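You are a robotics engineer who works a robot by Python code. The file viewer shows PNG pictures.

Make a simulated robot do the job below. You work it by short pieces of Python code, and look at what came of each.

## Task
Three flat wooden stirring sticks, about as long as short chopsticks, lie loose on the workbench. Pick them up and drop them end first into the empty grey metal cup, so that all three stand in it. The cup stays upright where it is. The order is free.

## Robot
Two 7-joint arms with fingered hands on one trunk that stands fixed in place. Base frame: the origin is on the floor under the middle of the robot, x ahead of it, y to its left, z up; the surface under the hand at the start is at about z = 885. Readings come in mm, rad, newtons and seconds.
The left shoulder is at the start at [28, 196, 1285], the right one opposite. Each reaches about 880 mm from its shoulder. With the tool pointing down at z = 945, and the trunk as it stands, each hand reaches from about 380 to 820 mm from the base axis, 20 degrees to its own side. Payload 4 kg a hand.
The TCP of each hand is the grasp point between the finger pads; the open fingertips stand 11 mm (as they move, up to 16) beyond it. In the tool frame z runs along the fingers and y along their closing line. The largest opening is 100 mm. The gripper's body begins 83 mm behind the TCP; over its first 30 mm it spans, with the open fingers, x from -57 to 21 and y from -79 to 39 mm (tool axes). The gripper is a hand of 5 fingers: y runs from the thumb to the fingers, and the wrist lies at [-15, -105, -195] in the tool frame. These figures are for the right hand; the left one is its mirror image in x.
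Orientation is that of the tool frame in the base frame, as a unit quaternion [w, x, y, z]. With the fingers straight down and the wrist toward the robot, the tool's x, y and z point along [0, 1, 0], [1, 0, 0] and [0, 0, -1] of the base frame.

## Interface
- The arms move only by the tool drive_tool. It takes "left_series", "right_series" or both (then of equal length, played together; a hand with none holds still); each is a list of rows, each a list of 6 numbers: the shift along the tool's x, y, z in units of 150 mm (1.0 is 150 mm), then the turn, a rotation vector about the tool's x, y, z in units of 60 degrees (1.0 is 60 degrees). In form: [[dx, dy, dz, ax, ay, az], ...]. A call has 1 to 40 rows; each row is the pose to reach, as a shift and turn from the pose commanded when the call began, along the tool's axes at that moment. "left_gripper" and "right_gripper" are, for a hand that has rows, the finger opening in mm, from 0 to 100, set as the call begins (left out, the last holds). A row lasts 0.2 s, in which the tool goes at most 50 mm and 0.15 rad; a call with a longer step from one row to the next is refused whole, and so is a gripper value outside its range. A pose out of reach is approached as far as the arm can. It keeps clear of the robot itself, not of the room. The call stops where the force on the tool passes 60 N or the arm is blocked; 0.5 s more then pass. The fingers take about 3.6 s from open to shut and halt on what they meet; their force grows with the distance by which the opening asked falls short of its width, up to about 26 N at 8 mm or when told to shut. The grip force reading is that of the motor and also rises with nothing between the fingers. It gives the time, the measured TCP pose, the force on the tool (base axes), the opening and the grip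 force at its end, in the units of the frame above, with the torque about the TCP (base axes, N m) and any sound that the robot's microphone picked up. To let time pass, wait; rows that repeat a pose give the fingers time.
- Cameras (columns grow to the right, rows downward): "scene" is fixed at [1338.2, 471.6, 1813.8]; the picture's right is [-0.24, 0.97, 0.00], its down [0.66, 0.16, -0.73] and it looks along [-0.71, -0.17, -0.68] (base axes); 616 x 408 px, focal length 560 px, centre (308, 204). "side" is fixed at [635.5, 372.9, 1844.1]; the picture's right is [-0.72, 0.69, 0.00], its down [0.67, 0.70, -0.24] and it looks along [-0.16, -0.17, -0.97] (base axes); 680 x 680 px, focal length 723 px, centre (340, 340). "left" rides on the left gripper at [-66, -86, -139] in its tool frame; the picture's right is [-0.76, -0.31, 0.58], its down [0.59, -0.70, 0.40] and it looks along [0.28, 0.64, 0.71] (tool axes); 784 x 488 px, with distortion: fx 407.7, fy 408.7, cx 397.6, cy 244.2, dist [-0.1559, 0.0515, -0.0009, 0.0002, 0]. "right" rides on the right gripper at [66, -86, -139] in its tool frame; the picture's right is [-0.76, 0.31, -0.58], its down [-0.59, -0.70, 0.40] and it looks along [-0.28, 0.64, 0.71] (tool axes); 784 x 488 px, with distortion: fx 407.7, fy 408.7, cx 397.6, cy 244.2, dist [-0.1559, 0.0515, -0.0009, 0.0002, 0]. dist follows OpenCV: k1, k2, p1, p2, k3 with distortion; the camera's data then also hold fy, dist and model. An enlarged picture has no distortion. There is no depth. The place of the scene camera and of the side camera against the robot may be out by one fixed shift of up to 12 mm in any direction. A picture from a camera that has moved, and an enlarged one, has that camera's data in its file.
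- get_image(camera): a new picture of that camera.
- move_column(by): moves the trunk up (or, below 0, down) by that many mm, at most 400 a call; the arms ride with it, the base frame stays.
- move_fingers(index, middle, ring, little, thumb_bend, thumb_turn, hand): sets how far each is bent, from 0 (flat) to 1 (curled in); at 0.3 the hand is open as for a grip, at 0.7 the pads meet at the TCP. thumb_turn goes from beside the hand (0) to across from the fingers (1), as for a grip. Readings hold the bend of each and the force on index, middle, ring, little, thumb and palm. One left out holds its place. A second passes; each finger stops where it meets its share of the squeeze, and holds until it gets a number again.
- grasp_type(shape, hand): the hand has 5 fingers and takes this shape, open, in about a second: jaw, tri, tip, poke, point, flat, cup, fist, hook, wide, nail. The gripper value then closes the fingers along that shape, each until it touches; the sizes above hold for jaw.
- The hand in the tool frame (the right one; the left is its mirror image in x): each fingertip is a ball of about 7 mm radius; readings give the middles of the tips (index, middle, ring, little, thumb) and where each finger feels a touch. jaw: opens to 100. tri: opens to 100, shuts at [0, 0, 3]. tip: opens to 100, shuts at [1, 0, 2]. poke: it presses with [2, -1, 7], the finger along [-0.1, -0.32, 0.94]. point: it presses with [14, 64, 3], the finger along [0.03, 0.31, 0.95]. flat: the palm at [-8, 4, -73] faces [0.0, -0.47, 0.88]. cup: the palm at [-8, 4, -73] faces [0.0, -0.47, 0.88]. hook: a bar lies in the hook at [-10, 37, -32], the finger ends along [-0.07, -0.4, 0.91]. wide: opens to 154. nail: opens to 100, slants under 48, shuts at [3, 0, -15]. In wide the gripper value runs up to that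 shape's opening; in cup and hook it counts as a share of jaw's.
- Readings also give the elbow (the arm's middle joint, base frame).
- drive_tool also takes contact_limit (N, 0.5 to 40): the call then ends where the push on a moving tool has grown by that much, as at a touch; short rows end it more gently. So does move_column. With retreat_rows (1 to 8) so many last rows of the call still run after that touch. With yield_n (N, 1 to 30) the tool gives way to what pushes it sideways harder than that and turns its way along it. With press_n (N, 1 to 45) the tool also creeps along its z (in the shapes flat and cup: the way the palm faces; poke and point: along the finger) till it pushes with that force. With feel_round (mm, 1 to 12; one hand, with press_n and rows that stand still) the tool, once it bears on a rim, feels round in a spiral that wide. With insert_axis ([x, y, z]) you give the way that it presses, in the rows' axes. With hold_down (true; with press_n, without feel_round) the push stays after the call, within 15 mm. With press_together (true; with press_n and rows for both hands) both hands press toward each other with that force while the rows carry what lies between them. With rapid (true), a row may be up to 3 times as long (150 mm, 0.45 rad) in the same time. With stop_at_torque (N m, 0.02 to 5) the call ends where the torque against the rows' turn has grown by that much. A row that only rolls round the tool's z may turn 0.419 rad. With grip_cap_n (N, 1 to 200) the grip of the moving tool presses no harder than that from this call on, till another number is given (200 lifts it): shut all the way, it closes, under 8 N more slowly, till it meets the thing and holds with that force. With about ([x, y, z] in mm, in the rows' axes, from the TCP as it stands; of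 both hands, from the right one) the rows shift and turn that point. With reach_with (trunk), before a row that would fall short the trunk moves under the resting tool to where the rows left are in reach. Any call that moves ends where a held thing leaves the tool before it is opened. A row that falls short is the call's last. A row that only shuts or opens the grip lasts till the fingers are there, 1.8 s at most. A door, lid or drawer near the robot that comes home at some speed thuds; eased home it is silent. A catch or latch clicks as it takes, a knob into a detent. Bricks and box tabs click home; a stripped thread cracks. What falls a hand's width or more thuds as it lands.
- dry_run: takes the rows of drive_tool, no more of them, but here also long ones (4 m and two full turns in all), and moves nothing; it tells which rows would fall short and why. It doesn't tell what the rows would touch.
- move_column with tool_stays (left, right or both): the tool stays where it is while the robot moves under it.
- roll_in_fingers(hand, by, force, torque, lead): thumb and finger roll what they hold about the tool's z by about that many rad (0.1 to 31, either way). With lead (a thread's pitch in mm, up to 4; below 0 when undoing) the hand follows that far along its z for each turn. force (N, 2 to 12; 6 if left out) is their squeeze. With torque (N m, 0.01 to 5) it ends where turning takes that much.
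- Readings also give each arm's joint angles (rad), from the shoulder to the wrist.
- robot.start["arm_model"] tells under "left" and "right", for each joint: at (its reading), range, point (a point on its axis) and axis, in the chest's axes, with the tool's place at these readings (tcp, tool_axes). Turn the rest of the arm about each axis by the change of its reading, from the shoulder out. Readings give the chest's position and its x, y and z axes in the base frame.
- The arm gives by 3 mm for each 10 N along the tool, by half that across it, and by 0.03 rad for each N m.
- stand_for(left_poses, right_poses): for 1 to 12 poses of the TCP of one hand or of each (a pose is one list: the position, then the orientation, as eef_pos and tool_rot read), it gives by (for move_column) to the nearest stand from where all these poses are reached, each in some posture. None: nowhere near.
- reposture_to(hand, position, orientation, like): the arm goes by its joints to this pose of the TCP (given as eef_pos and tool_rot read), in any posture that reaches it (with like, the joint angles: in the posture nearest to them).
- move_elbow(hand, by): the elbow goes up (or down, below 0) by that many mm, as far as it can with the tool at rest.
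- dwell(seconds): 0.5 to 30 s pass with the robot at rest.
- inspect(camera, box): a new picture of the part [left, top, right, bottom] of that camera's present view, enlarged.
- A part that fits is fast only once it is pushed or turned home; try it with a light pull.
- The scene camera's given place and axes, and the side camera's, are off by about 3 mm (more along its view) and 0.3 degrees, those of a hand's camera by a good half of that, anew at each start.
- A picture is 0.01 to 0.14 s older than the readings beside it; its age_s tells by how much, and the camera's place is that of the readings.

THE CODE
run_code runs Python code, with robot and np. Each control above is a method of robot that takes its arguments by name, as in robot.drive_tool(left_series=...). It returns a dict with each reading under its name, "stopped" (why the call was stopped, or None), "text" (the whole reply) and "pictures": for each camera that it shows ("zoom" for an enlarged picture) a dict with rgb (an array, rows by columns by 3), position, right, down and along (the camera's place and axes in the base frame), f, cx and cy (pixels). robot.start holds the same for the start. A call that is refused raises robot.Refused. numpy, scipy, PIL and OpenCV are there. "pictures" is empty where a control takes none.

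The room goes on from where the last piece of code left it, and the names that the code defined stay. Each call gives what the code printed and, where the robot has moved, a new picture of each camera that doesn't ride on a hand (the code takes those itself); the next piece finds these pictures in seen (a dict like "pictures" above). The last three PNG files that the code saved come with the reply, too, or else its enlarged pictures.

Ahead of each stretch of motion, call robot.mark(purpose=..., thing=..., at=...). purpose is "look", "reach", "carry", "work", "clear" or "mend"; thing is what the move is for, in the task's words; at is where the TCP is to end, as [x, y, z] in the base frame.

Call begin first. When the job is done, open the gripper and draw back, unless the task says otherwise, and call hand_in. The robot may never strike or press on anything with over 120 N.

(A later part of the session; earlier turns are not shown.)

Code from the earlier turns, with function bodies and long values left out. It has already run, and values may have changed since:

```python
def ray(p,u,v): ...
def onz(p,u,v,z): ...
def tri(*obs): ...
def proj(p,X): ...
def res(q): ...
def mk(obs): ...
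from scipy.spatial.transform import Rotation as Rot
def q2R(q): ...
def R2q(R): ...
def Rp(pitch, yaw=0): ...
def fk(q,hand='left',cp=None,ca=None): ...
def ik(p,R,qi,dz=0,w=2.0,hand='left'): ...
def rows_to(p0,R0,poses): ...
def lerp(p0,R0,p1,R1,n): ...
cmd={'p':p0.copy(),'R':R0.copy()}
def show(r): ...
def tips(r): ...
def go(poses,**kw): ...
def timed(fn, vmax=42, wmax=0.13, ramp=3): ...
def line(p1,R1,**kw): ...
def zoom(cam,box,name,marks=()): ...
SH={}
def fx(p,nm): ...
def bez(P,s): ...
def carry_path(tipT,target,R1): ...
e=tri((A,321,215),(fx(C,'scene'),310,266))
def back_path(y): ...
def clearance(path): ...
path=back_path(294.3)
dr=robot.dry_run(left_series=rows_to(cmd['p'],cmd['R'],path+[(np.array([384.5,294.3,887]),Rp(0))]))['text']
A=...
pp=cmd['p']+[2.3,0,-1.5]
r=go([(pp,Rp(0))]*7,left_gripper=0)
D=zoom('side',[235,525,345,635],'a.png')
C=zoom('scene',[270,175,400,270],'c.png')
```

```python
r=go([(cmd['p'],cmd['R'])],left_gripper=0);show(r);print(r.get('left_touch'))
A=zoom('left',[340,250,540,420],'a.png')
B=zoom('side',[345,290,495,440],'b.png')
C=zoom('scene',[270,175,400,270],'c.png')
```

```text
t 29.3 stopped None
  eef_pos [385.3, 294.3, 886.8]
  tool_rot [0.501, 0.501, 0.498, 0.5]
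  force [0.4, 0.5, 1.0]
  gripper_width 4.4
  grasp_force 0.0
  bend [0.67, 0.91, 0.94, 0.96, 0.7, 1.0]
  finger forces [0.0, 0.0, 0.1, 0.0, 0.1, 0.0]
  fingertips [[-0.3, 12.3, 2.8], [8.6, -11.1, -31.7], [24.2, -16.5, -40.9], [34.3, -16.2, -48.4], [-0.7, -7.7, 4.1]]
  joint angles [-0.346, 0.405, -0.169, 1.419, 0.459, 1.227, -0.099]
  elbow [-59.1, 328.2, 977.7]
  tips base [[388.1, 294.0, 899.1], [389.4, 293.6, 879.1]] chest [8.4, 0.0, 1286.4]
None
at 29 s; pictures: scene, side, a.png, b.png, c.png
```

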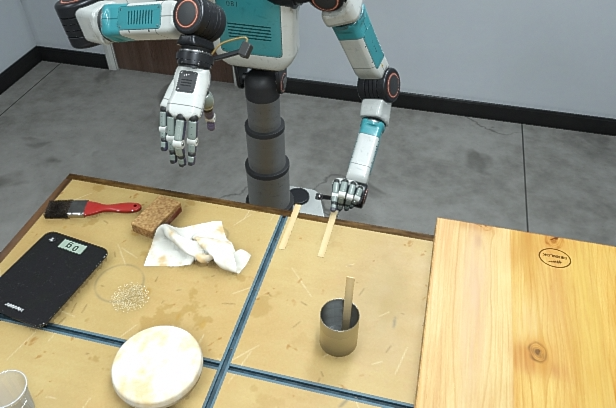

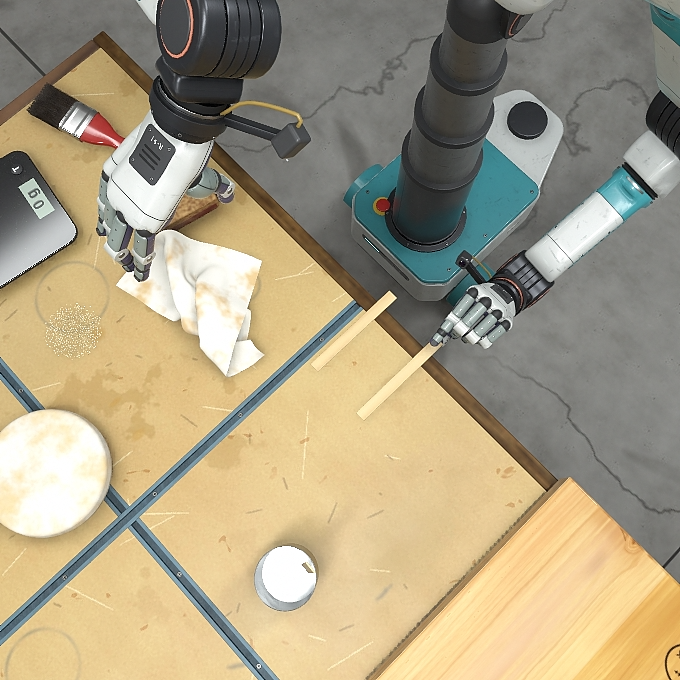

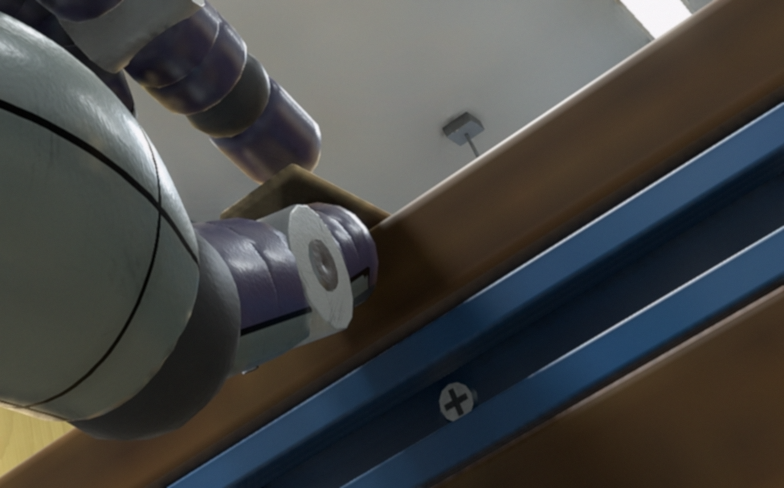

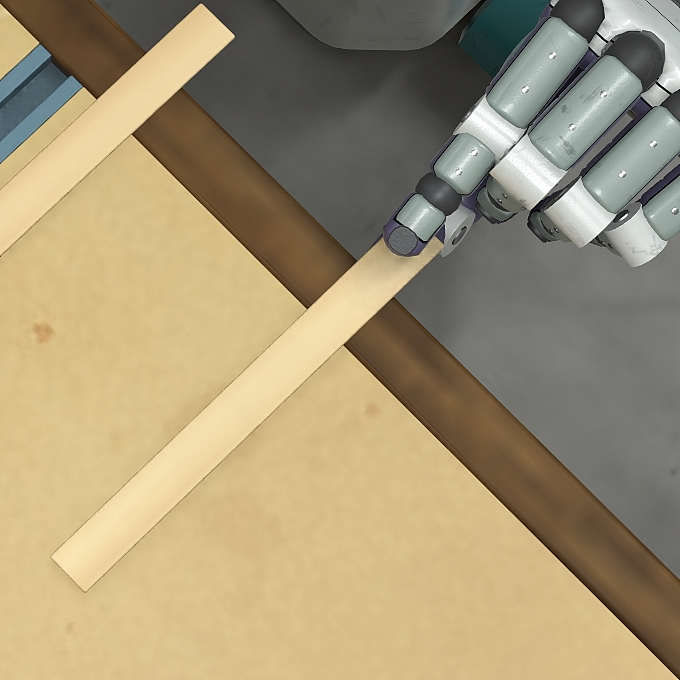

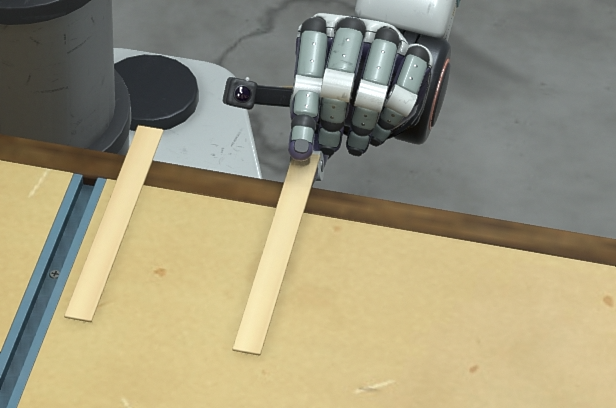

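```python
r=robot.dwell(seconds=1.0);show(r);print(r.get('left_touch'))
A=zoom('left',[340,250,540,420],'a.png')
B=zoom('side',[345,290,495,440],'b.png')
C=zoom('scene',[270,175,400,270],'c.png')
```

```text
t 30.4 stopped None
  eef_pos [385.3, 294.3, 886.8]
  tool_rot [0.5, 0.5, 0.499, 0.5]
  force [-1.1, 0.5, 0.3]
  gripper_width 0.0
  grasp_force 13.8
  bend [0.7, 0.91, 0.94, 0.96, 0.7, 1.0]
  finger forces [0.5, 0.0, 0.0, 0.1, 0.5, 0.0]
  fingertips [[-1.8, 6.7, 1.8], [8.6, -11.1, -31.7], [24.2, -16.5, -40.9], [34.3, -16.2, -48.4], [-0.6, -8.7, 4.7]]
  joint angles [-0.346, 0.405, -0.169, 1.419, 0.459, 1.227, -0.099]
  elbow [-59.9, 325.5, 981.3]
  tips base [[387.1, 292.5, 893.5], [390.0, 293.7, 878.1]] chest [8.4, 0.0, 1286.4]
[[-0.9, 0.9, 1.5], None, None, None, [-0.7, -1.4, 3.8]]
at 30 s; pictures: scene, side, a.png, b.png, c.png
```

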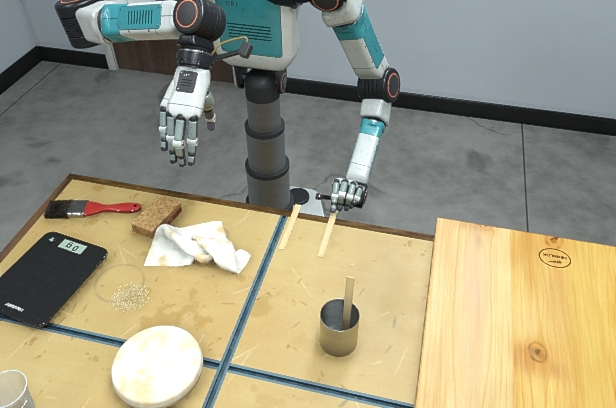

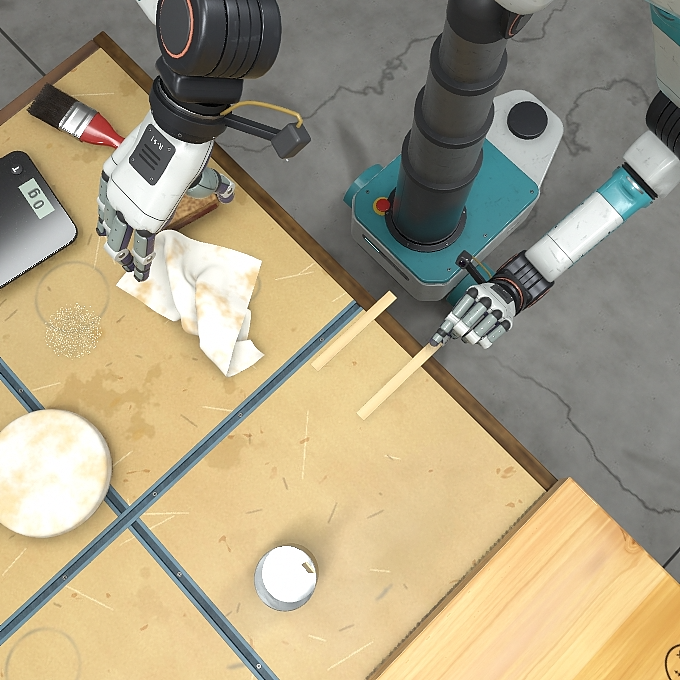

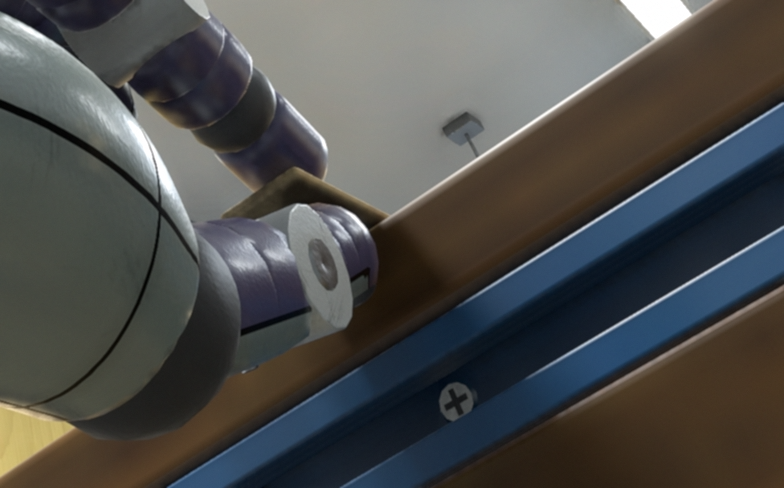

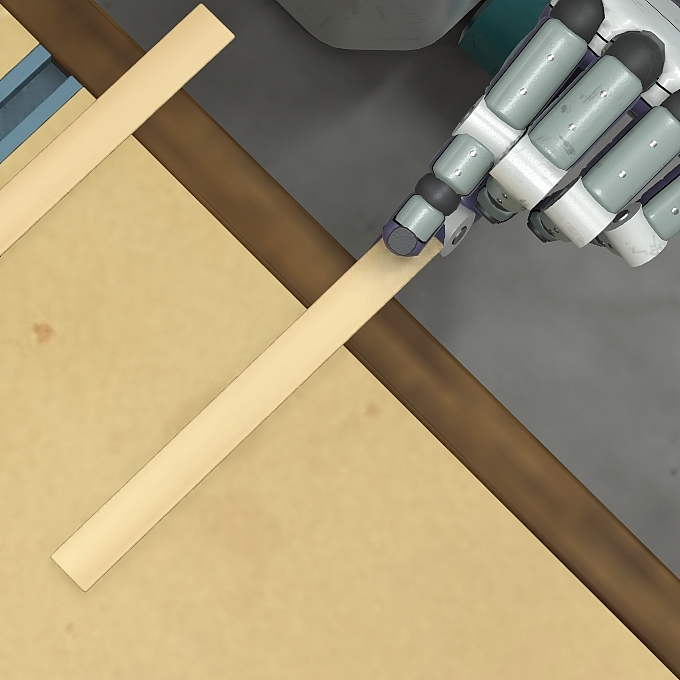

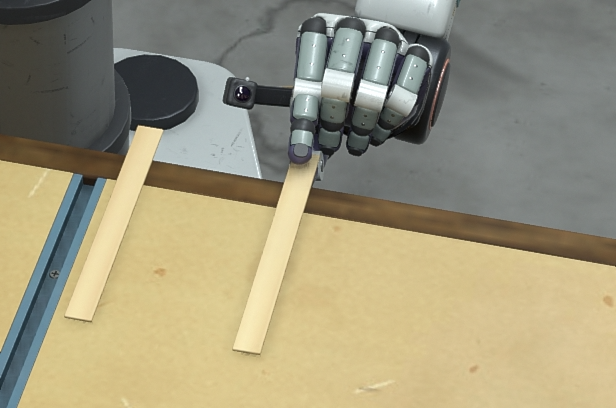

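```python
print('stick1 top',onz(fx(D,'side'),466,261,1034),'foot',onz(fx(D,'side'),432,271,888))
r=robot.dwell(seconds=0.6);show(r);print(r.get('left_touch'))
ff=r['left_finger forces']
if min(ff[0],ff[4])>8:
    B=zoom('side',[345,290,495,440],'b.png')
    tipT=np.array([-1,32,138.])
    path=carry_path(tipT,[743,359,1000],Rp(90))
    dr=robot.dry_run(left_series=rows_to(cmd['p'],cmd['R'],path))['text'];print(dr)
    for p,R in path[-7:]: print(p.round(),(p+R@tipT).round())
    C=zoom('scene',[270,175,400,270],'c.png')
```

```text
stick1 top [ 696.109  384.024 1034.   ] foot [713.207 383.579 888.   ]
t 31.0 stopped None
  eef_pos [385.3, 294.3, 886.8]
  tool_rot [0.5, 0.5, 0.5, 0.5]
  force [0.4, -0.4, -1.2]
  gripper_width 0.0
  grasp_force 25.7
  bend [0.72, 0.92, 0.97, 1.0, 0.7, 1.0]
  finger forces [22.4, 0.0, 0.0, 0.0, 22.5, 0.0]
  fingertips [[-3.3, 3.4, 0.5], [8.9, -11.3, -34.4], [22.4, -19.3, -46.4], [31.8, -16.2, -54.9], [0.3, -5.6, 4.2]]
  joint angles [-0.346, 0.405, -0.169, 1.419, 0.459, 1.227, -0.099]
  elbow [-60.0, 325.7, 980.1]
  tips base [[385.8, 291.0, 890.2], [389.5, 294.6, 881.2]] chest [8.4, 0.0, 1286.4]
[[-2.6, -0.4, 0.8], None, None, None, [-1.4, -1.8, 2.0]]
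every row is in reach
left fingertips at the last pose, as now bent (base frame): [[713.0, 357.0, 1138.0], [699.0, 369.0, 1174.0], [691.0, 383.0, 1185.0], [693.0, 392.0, 1194.0], [704.0, 361.0, 1135.0]]
[ 556.  336. 1121.] [ 657.  335. 1022.]
[ 586.  341. 1134.] [ 674.  340. 1023.]
[ 618.  347. 1143.] [ 692.  346. 1023.]
[ 652.  352. 1149.] [ 710.  351. 1020.]
[ 683.  357. 1150.] [ 727.  356. 1015.]
[ 705.  359. 1145.] [ 739.  358. 1007.]
[ 711.  360. 1138.] [ 743.  359. 1000.]
at 31 s; pictures: scene, side, b.png, c.png
```

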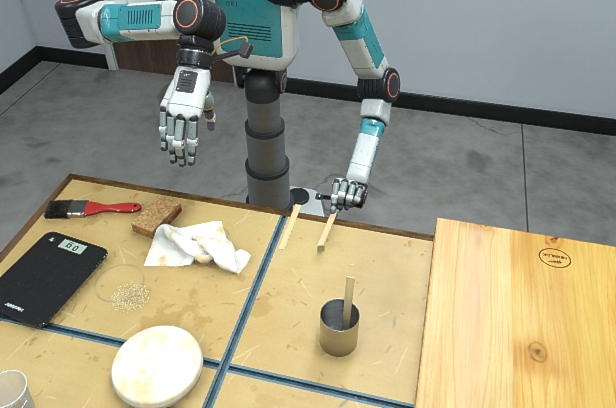

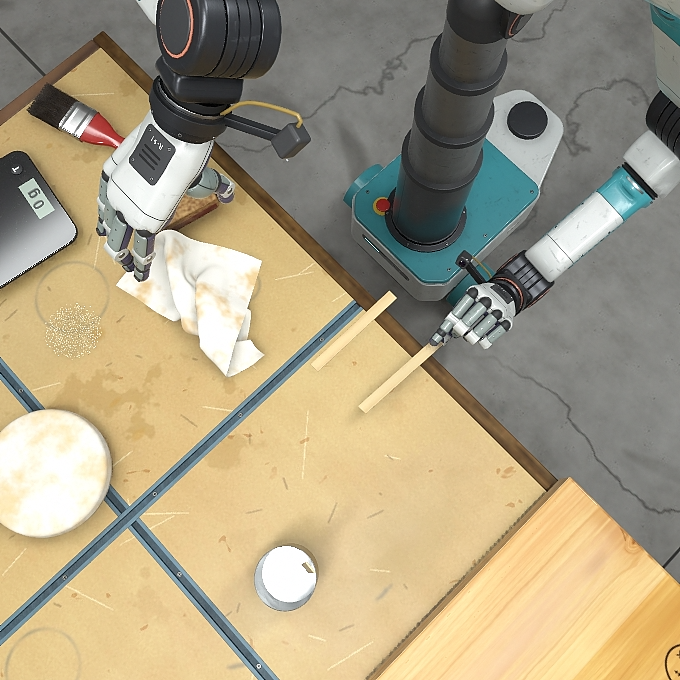

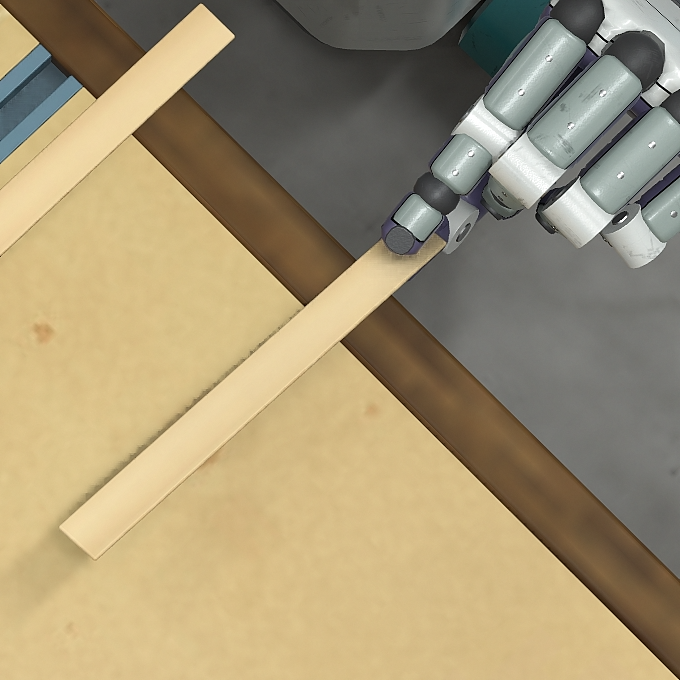

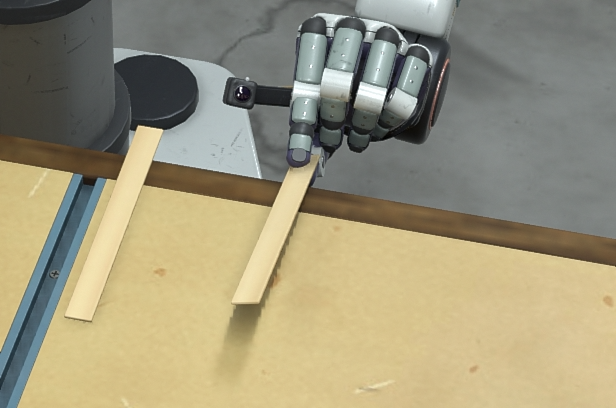

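```python
e1=tri((fx(B,'side'),59,527),(fx(C,'scene'),232,302));e2=tri((fx(B,'side'),95,559),(fx(C,'scene'),260,302));print(e1,e2)
Rm=q2R(r['left_tool_rot']);tipT=Rm.T@((e1[0]+e2[0])/2-r['left_eef_pos']);print('tip in tool',tipT)
def dropR(tipT,pitch=90):
    v=Rp(pitch)@(tipT-[-1,-2,0]);return Rot.from_euler('x',-np.arctan2(v[1],-v[2])).as_matrix()@Rp(pitch)
R1=dropR(tipT);print(R1@tipT)
path=carry_path(tipT,[738,360,1000],R1)
for p,R in path[-7:]: print(p.round(),(p+R@tipT).round())
dr=robot.dry_run(left_series=rows_to(cmd['p'],cmd['R'],path))['text'];print(dr)
if dr.startswith('every row') and 130<np.linalg.norm(tipT)<150 and abs((R1@tipT)[1])<3:
    robot.mark(purpose='carry',thing='second wooden stirring stick',at=[float(x) for x in path[-1][0]-[0,0,101]])
    r=go(path);show(r)
    tp=np.array(r['left_eef_pos'])+q2R(r['left_tool_rot'])@tipT;print(tp)
    A=zoom('left',[330,200,730,480],'a.png',[(tp,0)])
    C=zoom('scene',[260,220,430,370],'c.png',[(tp-SH['scene'],0)])
```

```text
(array([524.318, 284.21 , 917.177]), [0.0, 0.0]) (array([523.633, 298.303, 920.081]), [0.2, 0.2])
tip in tool [ -3.043  31.829 138.675]
[  31.829   -1.    -138.705]
[ 553.  337. 1121.] [ 654.  335. 1022.]
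[ 582.  342. 1134.] [ 671.  340. 1023.]
[ 614.  347. 1144.] [ 688.  346. 1023.]
[ 647.  353. 1150.] [ 705.  351. 1020.]
[ 679.  357. 1151.] [ 722.  356. 1015.]
[ 700.  360. 1145.] [ 734.  359. 1007.]
[ 706.  361. 1139.] [ 738.  360. 1000.]
every row is in reach
left fingertips at the last pose, as now bent (base frame): [[708.0, 358.0, 1139.0], [694.0, 369.0, 1175.0], [686.0, 383.0, 1186.0], [688.0, 392.0, 1195.0], [699.0, 362.0, 1136.0]]
t 34.7 stopped None
  eef_pos [705.1, 362.2, 1140.9]
  tool_rot [-0.006, 0.708, 0.707, 0.003]
  force [0.3, 0.2, -0.5]
  gripper_width 0.0
  grasp_force 25.8
  bend [0.72, 1.0, 1.0, 1.0, 0.7, 1.0]
  finger forces [26.1, 0.0, 0.0, 0.0, 26.0, 0.1]
  fingertips [[-3.3, 3.4, 0.5], [7.8, -15.7, -48.2], [23.5, -20.2, -54.8], [31.4, -17.1, -62.6], [0.3, -5.6, 4.2]]
  joint angles [1.166, 0.408, -0.122, 1.044, 0.408, -1.539, -0.11]
  elbow [328.9, 330.9, 1180.0]
  tips base [[708.5, 358.9, 1140.3], [699.5, 362.6, 1136.7]] chest [8.7, -0.2, 1286.2]
[ 736.338  360.877 1002.063]
at 35 s; pictures: scene, side, a.png, c.png
```

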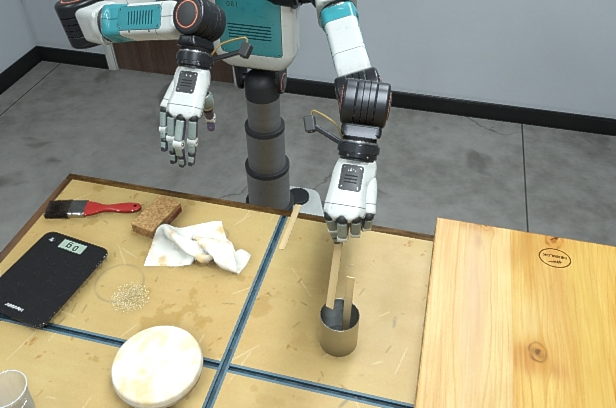

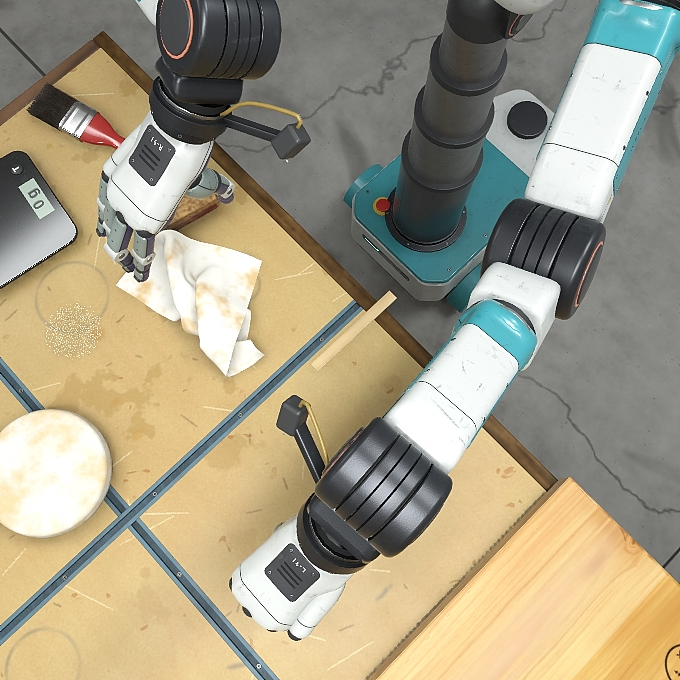

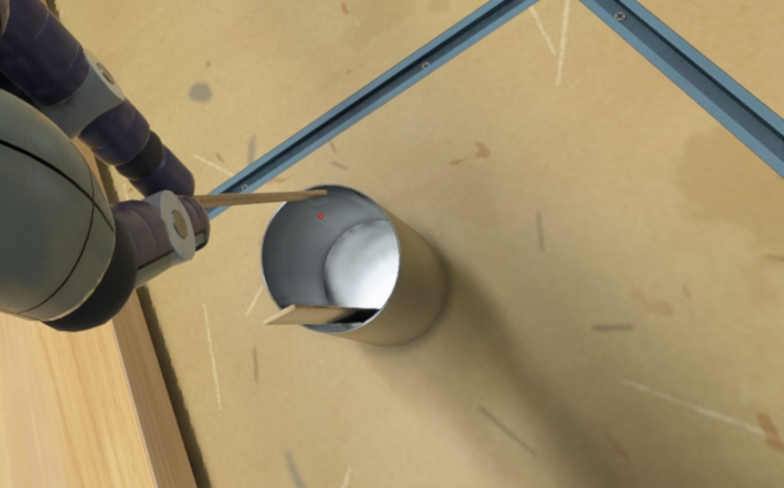

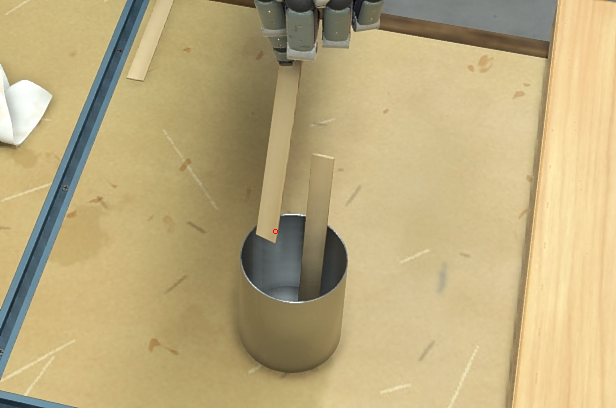

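```python
e=tri((A,326,193),(fx(C,'scene'),265.5,238.5));print(e)
Rm=q2R(r['left_tool_rot']);tipT=Rm.T@(e[0]-r['left_eef_pos']);print('tip in tool',tipT)
R1=dropR(tipT,93);p1=np.array([739,361,897])-R1@tipT;print(p1)
a,A0=cmd['p'].copy(),cmd['R'].copy();rv=Rot.from_matrix(A0.T@R1).as_rotvec()
def fn(s):
    u=min(1,s*3.5);return a+(p1-a)*[u,u,s],A0@Rot.from_rotvec(rv*u).as_matrix()
path=timed(fn,vmax=24)
for p,R in path: print(p.round(),(p+R@tipT).round())
if max(e[1])<3 and np.hypot(e[0][0]-730,e[0][1]-374)<28:
    r=go(path);show(r)
    C=zoom('scene',[260,230,430,370],'c0.png')
    if not r['stopped'] and np.linalg.norm(r['left_force'])<3:
        robot.mark(purpose='clear',thing='second wooden stirring stick',at=[float(x) for x in cmd['p']])
        r=go([(cmd['p'],cmd['R'])],left_gripper=24);show(r)
    A=zoom('left',[330,150,784,488],'a.png')
    C=zoom('scene',[260,230,430,370],'c.png')
```

```text
(array([ 743.845,  354.256, 1002.2  ]), [1.3, 1.3])
tip in tool [ -9.651  39.345 138.422]
[ 706.954  362.005 1037.62 ]
[ 706.  361. 1133.] [744. 355. 994.]
[ 707.  362. 1120.] [741. 358. 980.]
[ 707.  362. 1100.] [739. 361. 959.]
[ 707.  362. 1077.] [739. 361. 936.]
[ 707.  362. 1056.] [739. 361. 915.]
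[ 707.  362. 1043.] [739. 361. 902.]
[ 707.  362. 1038.] [739. 361. 897.]
t 37.2 stopped None
  eef_pos [704.0, 362.0, 1040.2]
  tool_rot [-0.041, 0.706, 0.707, 0.005]
  force [0.3, -0.3, 0.5]
  gripper_width 0.0
  grasp_force 26.4
  bend [0.72, 1.0, 1.0, 1.0, 0.7, 1.0]
  finger forces [26.4, 0.0, 0.1, 0.0, 26.4, 0.0]
  fingertips [[-1.8, 2.4, 1.6], [7.8, -15.7, -48.2], [23.5, -20.2, -54.8], [31.4, -17.1, -62.6], [-0.5, -6.2, 3.3]]
  joint angles [1.018, 0.394, -0.147, 1.018, 0.372, -1.398, -0.117]
  elbow [310.3, 324.6, 1137.2]
  tips base [[706.3, 360.3, 1038.4], [697.6, 361.7, 1037.2]] chest [8.8, 0.0, 1286.2]
t 39.7 stopped None
  eef_pos [704.0, 362.9, 1039.3]
  tool_rot [-0.041, 0.707, 0.706, 0.005]
  force [0.2, 0.1, 0.5]
  gripper_width 23.5
  grasp_force 0.1
  bend [0.58, 0.91, 0.94, 0.96, 0.6, 1.0]
  finger forces [0.0, 0.1, 0.0, 0.1, 0.0, 0.0]
  fingertips [[0.0, 18.6, 3.8], [8.1, -12.0, -31.9], [24.6, -17.1, -41.4], [33.5, -16.4, -48.6], [0.4, -20.1, 2.7]]
  joint angles [1.018, 0.394, -0.147, 1.014, 0.374, -1.396, -0.119]
  elbow [310.3, 324.6, 1137.2]
  tips base [[722.4, 363.2, 1034.6], [683.8, 363.5, 1037.7]] chest [8.8, -0.2, 1286.2]
at 40 s; pictures: scene, side, c0.png, a.png, c.png
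```

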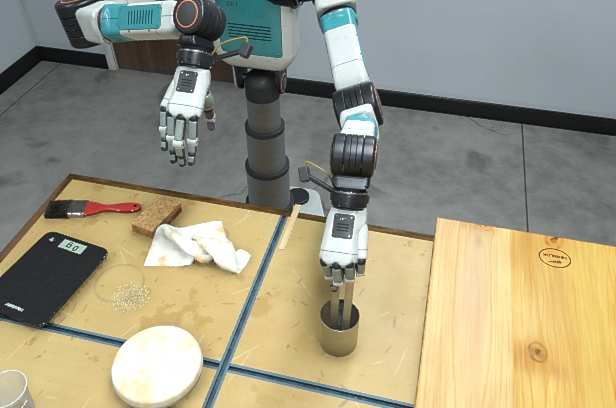

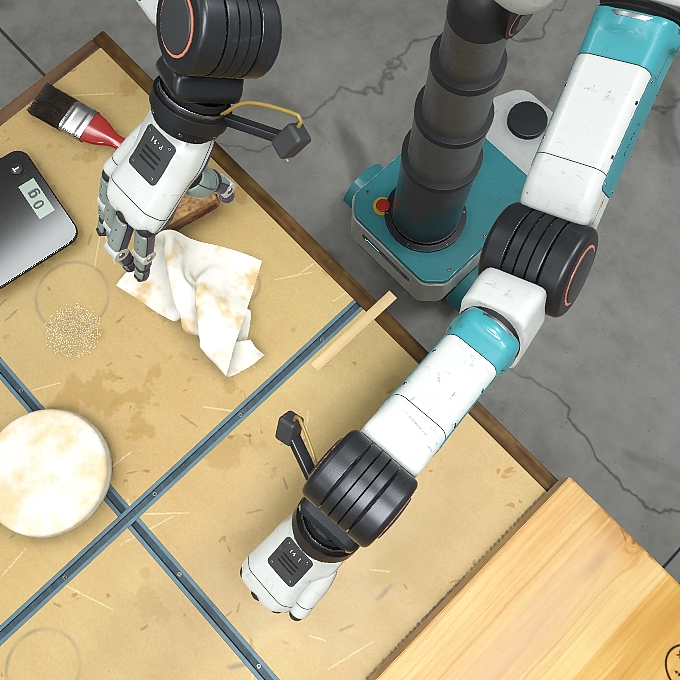

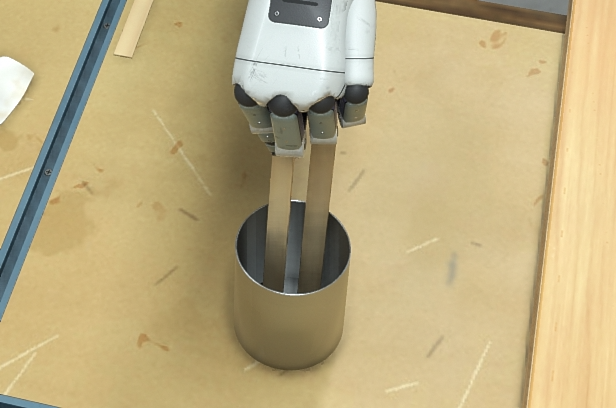

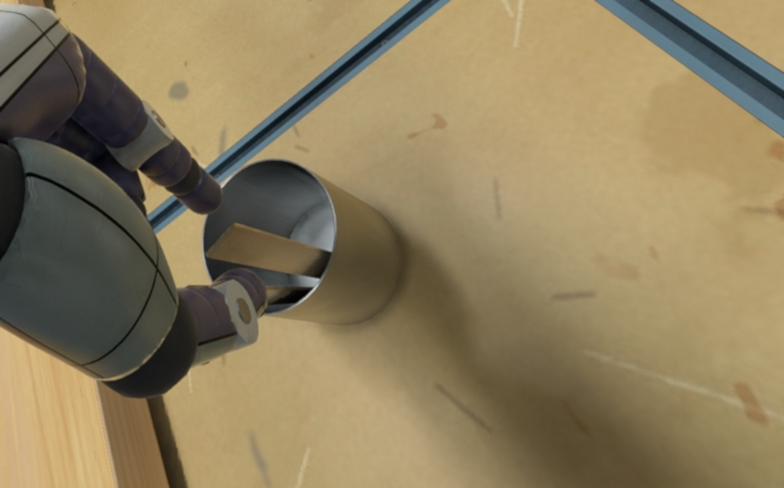

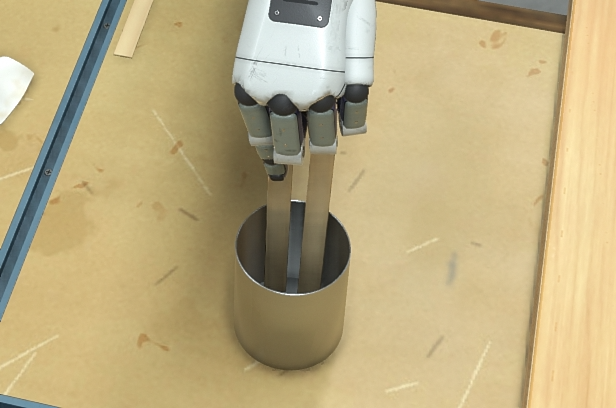

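```python
def back_path(y):
    a,A=cmd['p'].copy(),cmd['R'].copy();rv=Rot.from_matrix(A.T@Rp(0)).as_rotvec()
    e=np.array([351,y,886.])
    def fn(s):
        u=s*s*(3-2*s)
        return bez([a,a+[-5,0,115],e+[-15,0,150],e],s),A@Rot.from_rotvec(rv*u).as_matrix()
    return timed(fn)
path=back_path(204.3)
for p,R in path[:4]: print(p.round(),(p+R@[0,-20,3]).round(),(p+R@[0,19,4]).round())
print(clearance(path))
dr=robot.dry_run(left_series=rows_to(cmd['p'],cmd['R'],path+[(np.array([385.5,204.3,886]),Rp(0))]))['text'];print(dr)
if dr.startswith('every row') and min(clearance(path))>18:
    robot.mark(purpose='reach',thing='third wooden stirring stick',at=[385,204.3,886])
    r=go(path);show(r)
    off=np.array(r['left_eef_pos'])-cmd['p']
    if not r['stopped'] and np.linalg.norm(off)<5:
        r=go(line(np.array([385,204.3,886])-0.8*off,Rp(0),vmax=12,ramp=2));show(r)
    D=zoom('side',[235,525,345,635],'a.png')
    B=zoom('side',[300,245,450,395],'b.png')
    A=zoom('left',[340,250,540,420],'c.png')
```

```text
[ 706.  362. 1047.] [ 686.  362. 1045.] [ 724.  362. 1042.]
[ 695.  357. 1066.] [ 675.  357. 1063.] [ 714.  358. 1062.]
[ 668.  346. 1080.] [ 649.  347. 1075.] [ 688.  347. 1078.]
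[ 640.  334. 1084.] [ 621.  335. 1076.] [ 659.  334. 1084.]
[23, 71, 144, 197]
every row is in reach
left fingertips at the last pose, as now bent (base frame): [[388.0, 204.0, 906.0], [352.0, 213.0, 875.0], [343.0, 228.0, 870.0], [335.0, 237.0, 871.0], [387.0, 204.0, 867.0]]
t 44.0 stopped None
  eef_pos [346.4, 204.4, 888.4]
  tool_rot [0.5, 0.501, 0.501, 0.499]
  force [0.7, -0.6, 0.4]
  gripper_width 23.5
  grasp_force 0.0
  bend [0.58, 0.91, 0.94, 0.96, 0.6, 1.0]
  finger forces [0.0, 0.0, 0.0, 0.0, 0.0, 0.0]
  fingertips [[0.0, 18.6, 3.8], [8.1, -12.0, -31.9], [24.6, -17.1, -41.4], [33.5, -16.4, -48.6], [0.4, -20.1, 2.7]]
  joint angles [-0.454, 0.204, -0.162, 1.538, 0.274, 1.192, -0.162]
  elbow [-102.9, 262.6, 971.2]
  tips base [[350.3, 204.4, 907.0], [349.0, 204.8, 868.3]] chest [8.5, -0.1, 1285.8]
at 44 s; pictures: scene, side, a.png, b.png, c.png
```

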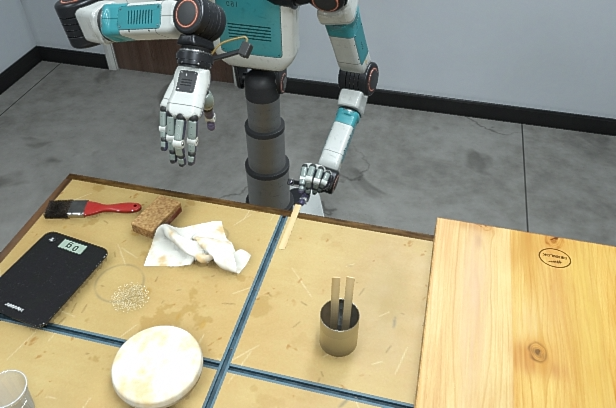

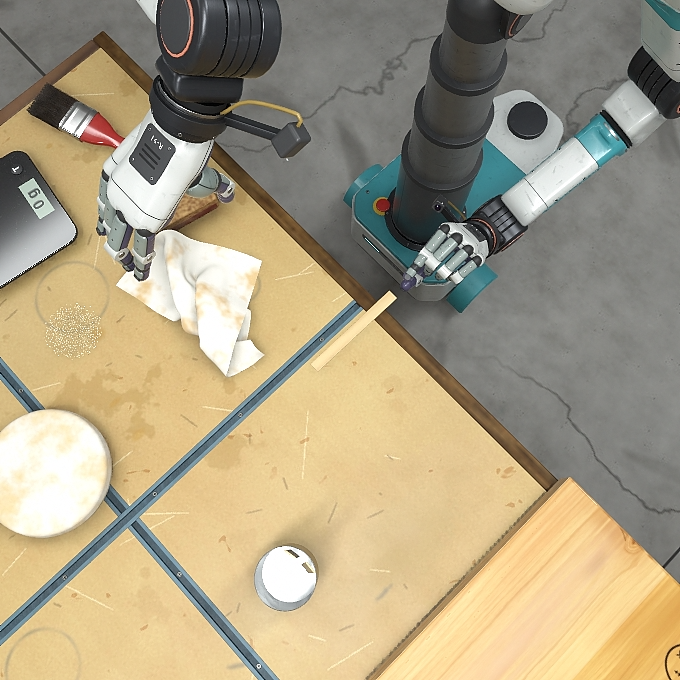

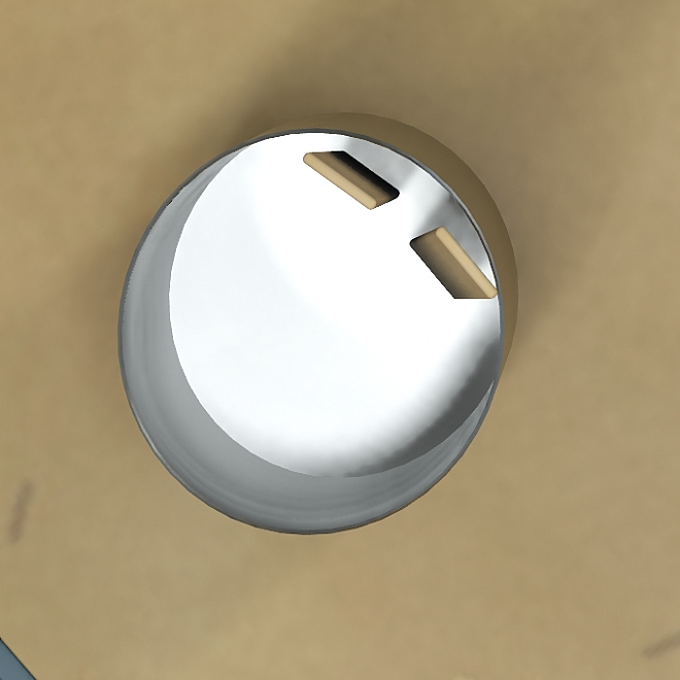

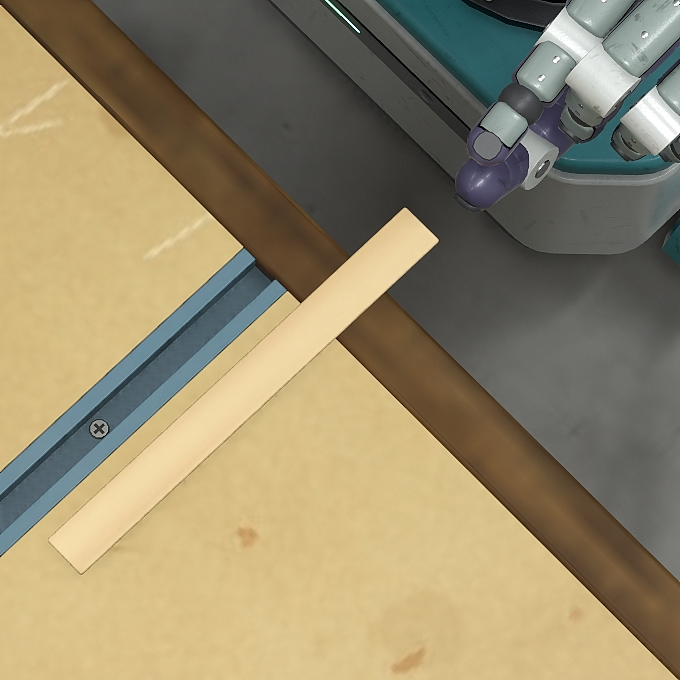

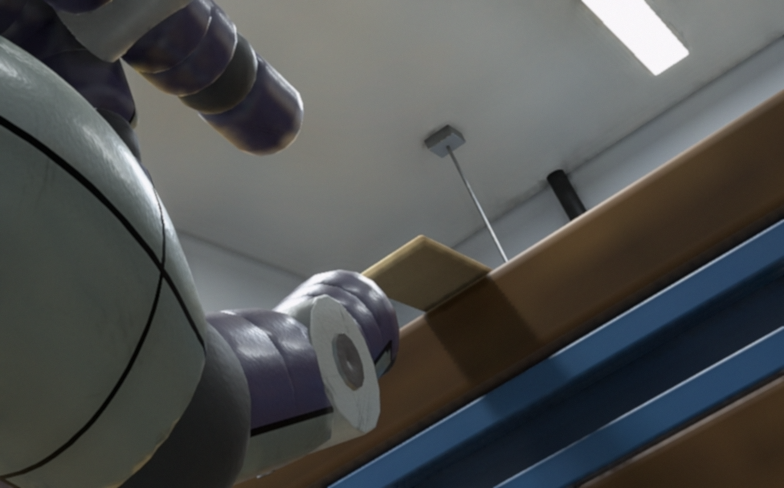

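```python
cmd['p']=np.array(r['left_eef_pos'])
r=go(line([384.3,204.2,886.2],Rp(0),vmax=12,ramp=2));show(r)
T=tips(r);mid=(T[0]+T[4])/2;print('mid',mid)
if not r['stopped'] and abs(mid[1]-204)<2 and abs(mid[2]-886)<2.5 and 385.5<mid[0]<390.5:
    r=go([(cmd['p'],cmd['R'])]*16,left_gripper=0)
    for i in range(4):
        ff=r['left_finger forces'];print(r['time'],ff,r['left_gripper_width'])
        if min(ff[0],ff[4])>15:break
        r=robot.dwell(seconds=0.6)
    show(r);print(r.get('left_touch'))
B=zoom('side',[300,245,450,395],'b.png')
C=zoom('scene',[235,170,365,265],'c.png')
```

```text
t 45.3 stopped None
  eef_pos [387.9, 205.4, 885.0]
  tool_rot [0.5, 0.501, 0.5, 0.499]
  force [-0.6, -0.7, 0.6]
  gripper_width 23.5
  grasp_force 0.1
  bend [0.58, 0.91, 0.94, 0.96, 0.6, 1.0]
  finger forces [0.0, 0.0, 0.0, 0.1, 0.0, 0.0]
  fingertips [[0.0, 18.6, 3.8], [8.1, -12.0, -31.9], [24.6, -17.1, -41.4], [33.5, -16.4, -48.6], [0.4, -20.1, 2.7]]
  joint angles [-0.34, 0.236, -0.216, 1.463, 0.34, 1.173, -0.197]
  elbow [-61.5, 272.5, 961.8]
  tips base [[391.7, 205.4, 903.6], [390.6, 205.8, 864.9]] chest [7.7, 0.1, 1287.8]
mid [391.149 205.594 884.244]
at 45 s; pictures: scene, side, b.png, c.png
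```

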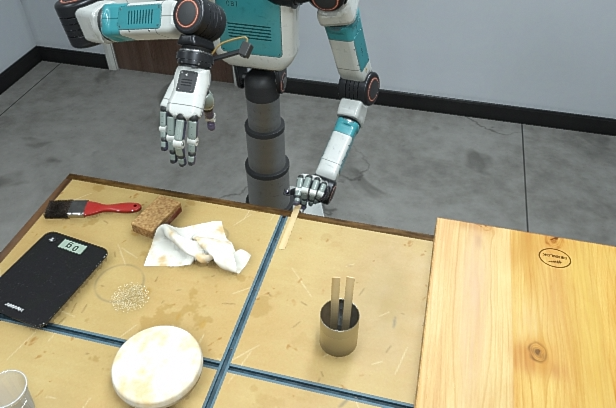

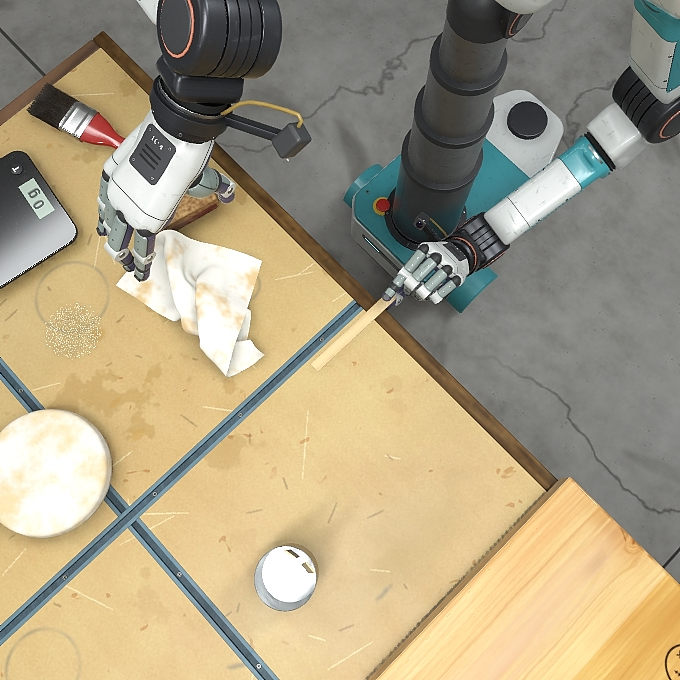

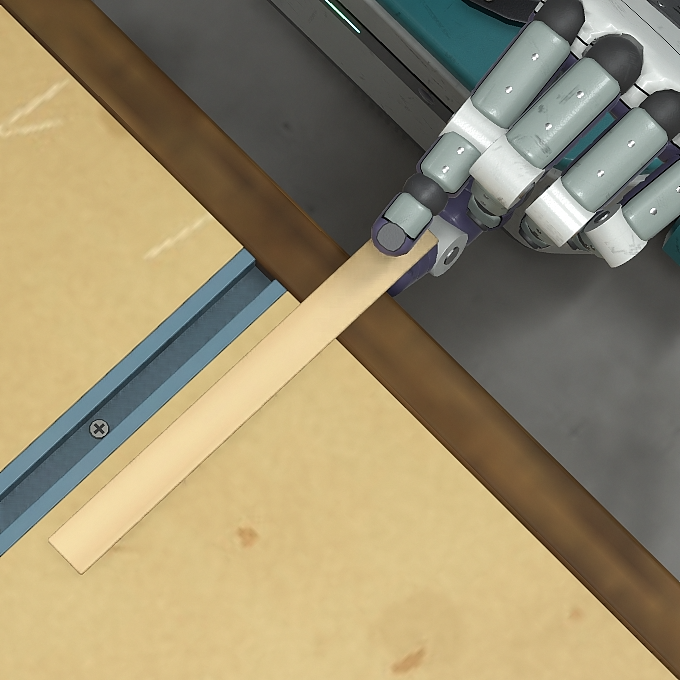

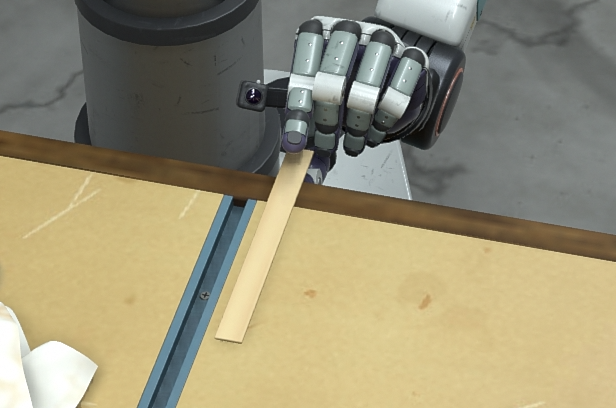

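```python
cmd['p']=np.array(r['left_eef_pos'])
pp=np.array([384.9,204.5,886.0])
r=go([(pp,Rp(0))]*16,left_gripper=0)
for i in range(4):
    ff=r['left_finger forces'];print(r['time'],ff,r['left_gripper_width'])
    if min(ff[0],ff[4])>15:break
    r=robot.dwell(seconds=0.6)
show(r);print(r.get('left_touch'))
B=zoom('side',[300,245,450,395],'b.png')
C=zoom('scene',[235,170,365,265],'c.png')
```

```text
49.0 [0.0, 0.0, 0.0, 0.1, 0.0, 0.1] 5.3
49.6 [0.1, 0.0, 0.0, 0.1, 0.0, 0.0] 9.8
50.3 [0.0, 0.0, 0.0, 0.0, 0.1, 0.0] 7.8
51.0 [0.0, 0.0, 0.1, 0.0, 0.0, 0.0] 5.6
t 51.6 stopped None
  eef_pos [384.4, 204.3, 886.4]
  tool_rot [0.499, 0.501, 0.501, 0.499]
  force [-0.7, 0.1, 0.4]
  gripper_width 5.7
  grasp_force 0.1
  bend [0.63, 0.9, 0.94, 0.96, 0.7, 1.0]
  finger forces [0.1, 0.1, 0.0, 0.0, 0.0, 0.0]
  fingertips [[-1.2, 15.4, 2.8], [9.6, -11.6, -32.5], [24.6, -17.1, -41.4], [33.5, -16.4, -48.6], [0.2, -8.0, 4.8]]
  joint angles [-0.351, 0.236, -0.215, 1.475, 0.339, 1.173, -0.201]
  elbow [-66.1, 270.4, 963.6]
  tips base [[387.3, 203.1, 901.8], [389.2, 204.5, 878.4]] chest [7.6, 0.2, 1287.8]
None
at 52 s; pictures: scene, side, b.png, c.png
```

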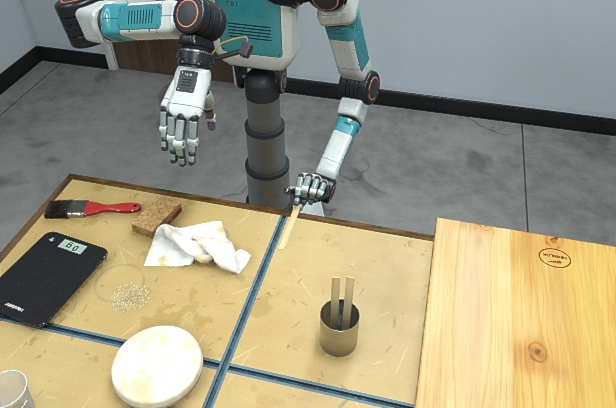

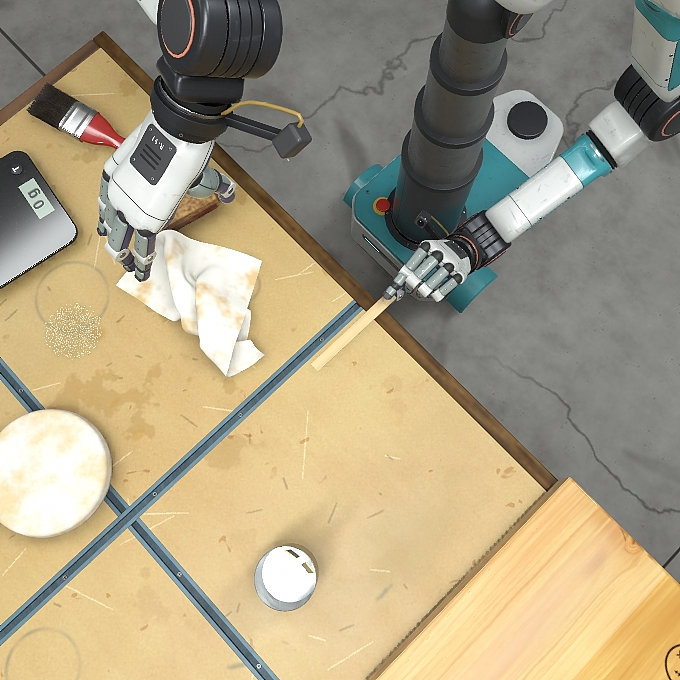

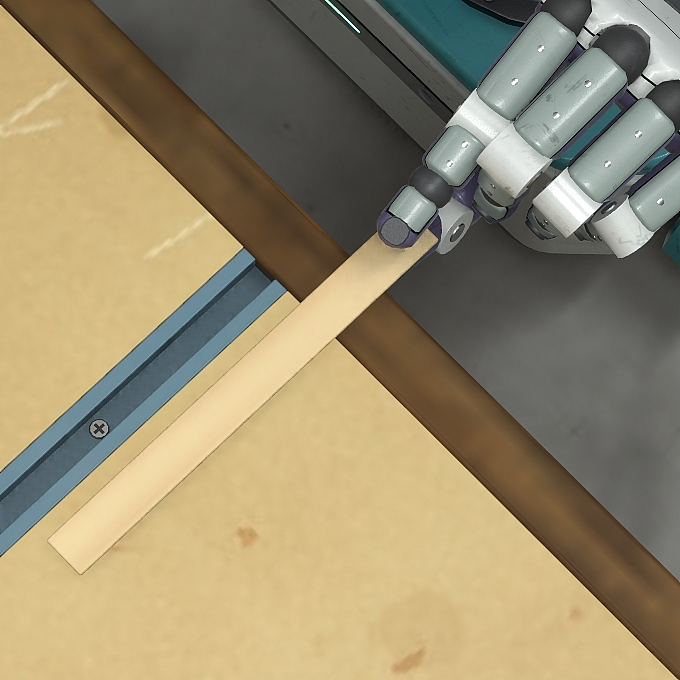

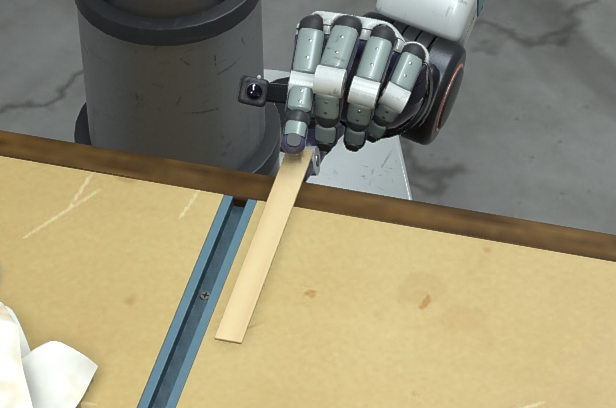

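```python
r=go([(cmd['p']+[0,0,-1.5],Rp(0))]*5,left_gripper=0)
print(r['time'],r['left_finger forces'],r['left_gripper_width'],r['left_fingertips'])
ff=r['left_finger forces']
if min(ff[0],ff[4])<15:
    r=go([(cmd['p'],cmd['R'])],left_gripper=0)
show(r);print(r.get('left_touch'))
A=zoom('left',[340,250,540,420],'a.png')
B=zoom('side',[300,245,450,395],'b.png')
C=zoom('scene',[235,170,365,265],'c.png')
```

```text
53.1 [0.1, 0.0, 0.0, 0.0, 0.1, 0.1] 6.0 [[-1.5, 16.2, 3.3], [9.6, -11.6, -32.5], [24.6, -17.1, -41.4], [33.5, -16.4, -48.6], [0.2, -8.0, 4.8]]
t 53.8 stopped None
  eef_pos [384.4, 204.6, 883.9]
  tool_rot [0.499, 0.5, 0.502, 0.499]
  force [0.8, 0.7, -0.3]
  gripper_width 10.0
  grasp_force 0.0
  bend [0.67, 0.9, 0.94, 0.96, 0.7, 1.0]
  finger forces [0.0, 0.0, 0.0, 0.0, 0.1, 0.0]
  fingertips [[-1.2, 11.4, 2.7], [9.6, -11.6, -32.5], [24.6, -17.1, -41.4], [33.5, -16.4, -48.6], [0.2, -8.0, 4.8]]
  joint angles [-0.347, 0.234, -0.216, 1.466, 0.339, 1.176, -0.199]
  elbow [-66.4, 267.4, 961.5]
  tips base [[387.1, 203.4, 895.3], [389.2, 204.8, 875.9]] chest [7.6, 0.2, 1287.8]
None
at 54 s; pictures: scene, side, a.png, b.png, c.png
```

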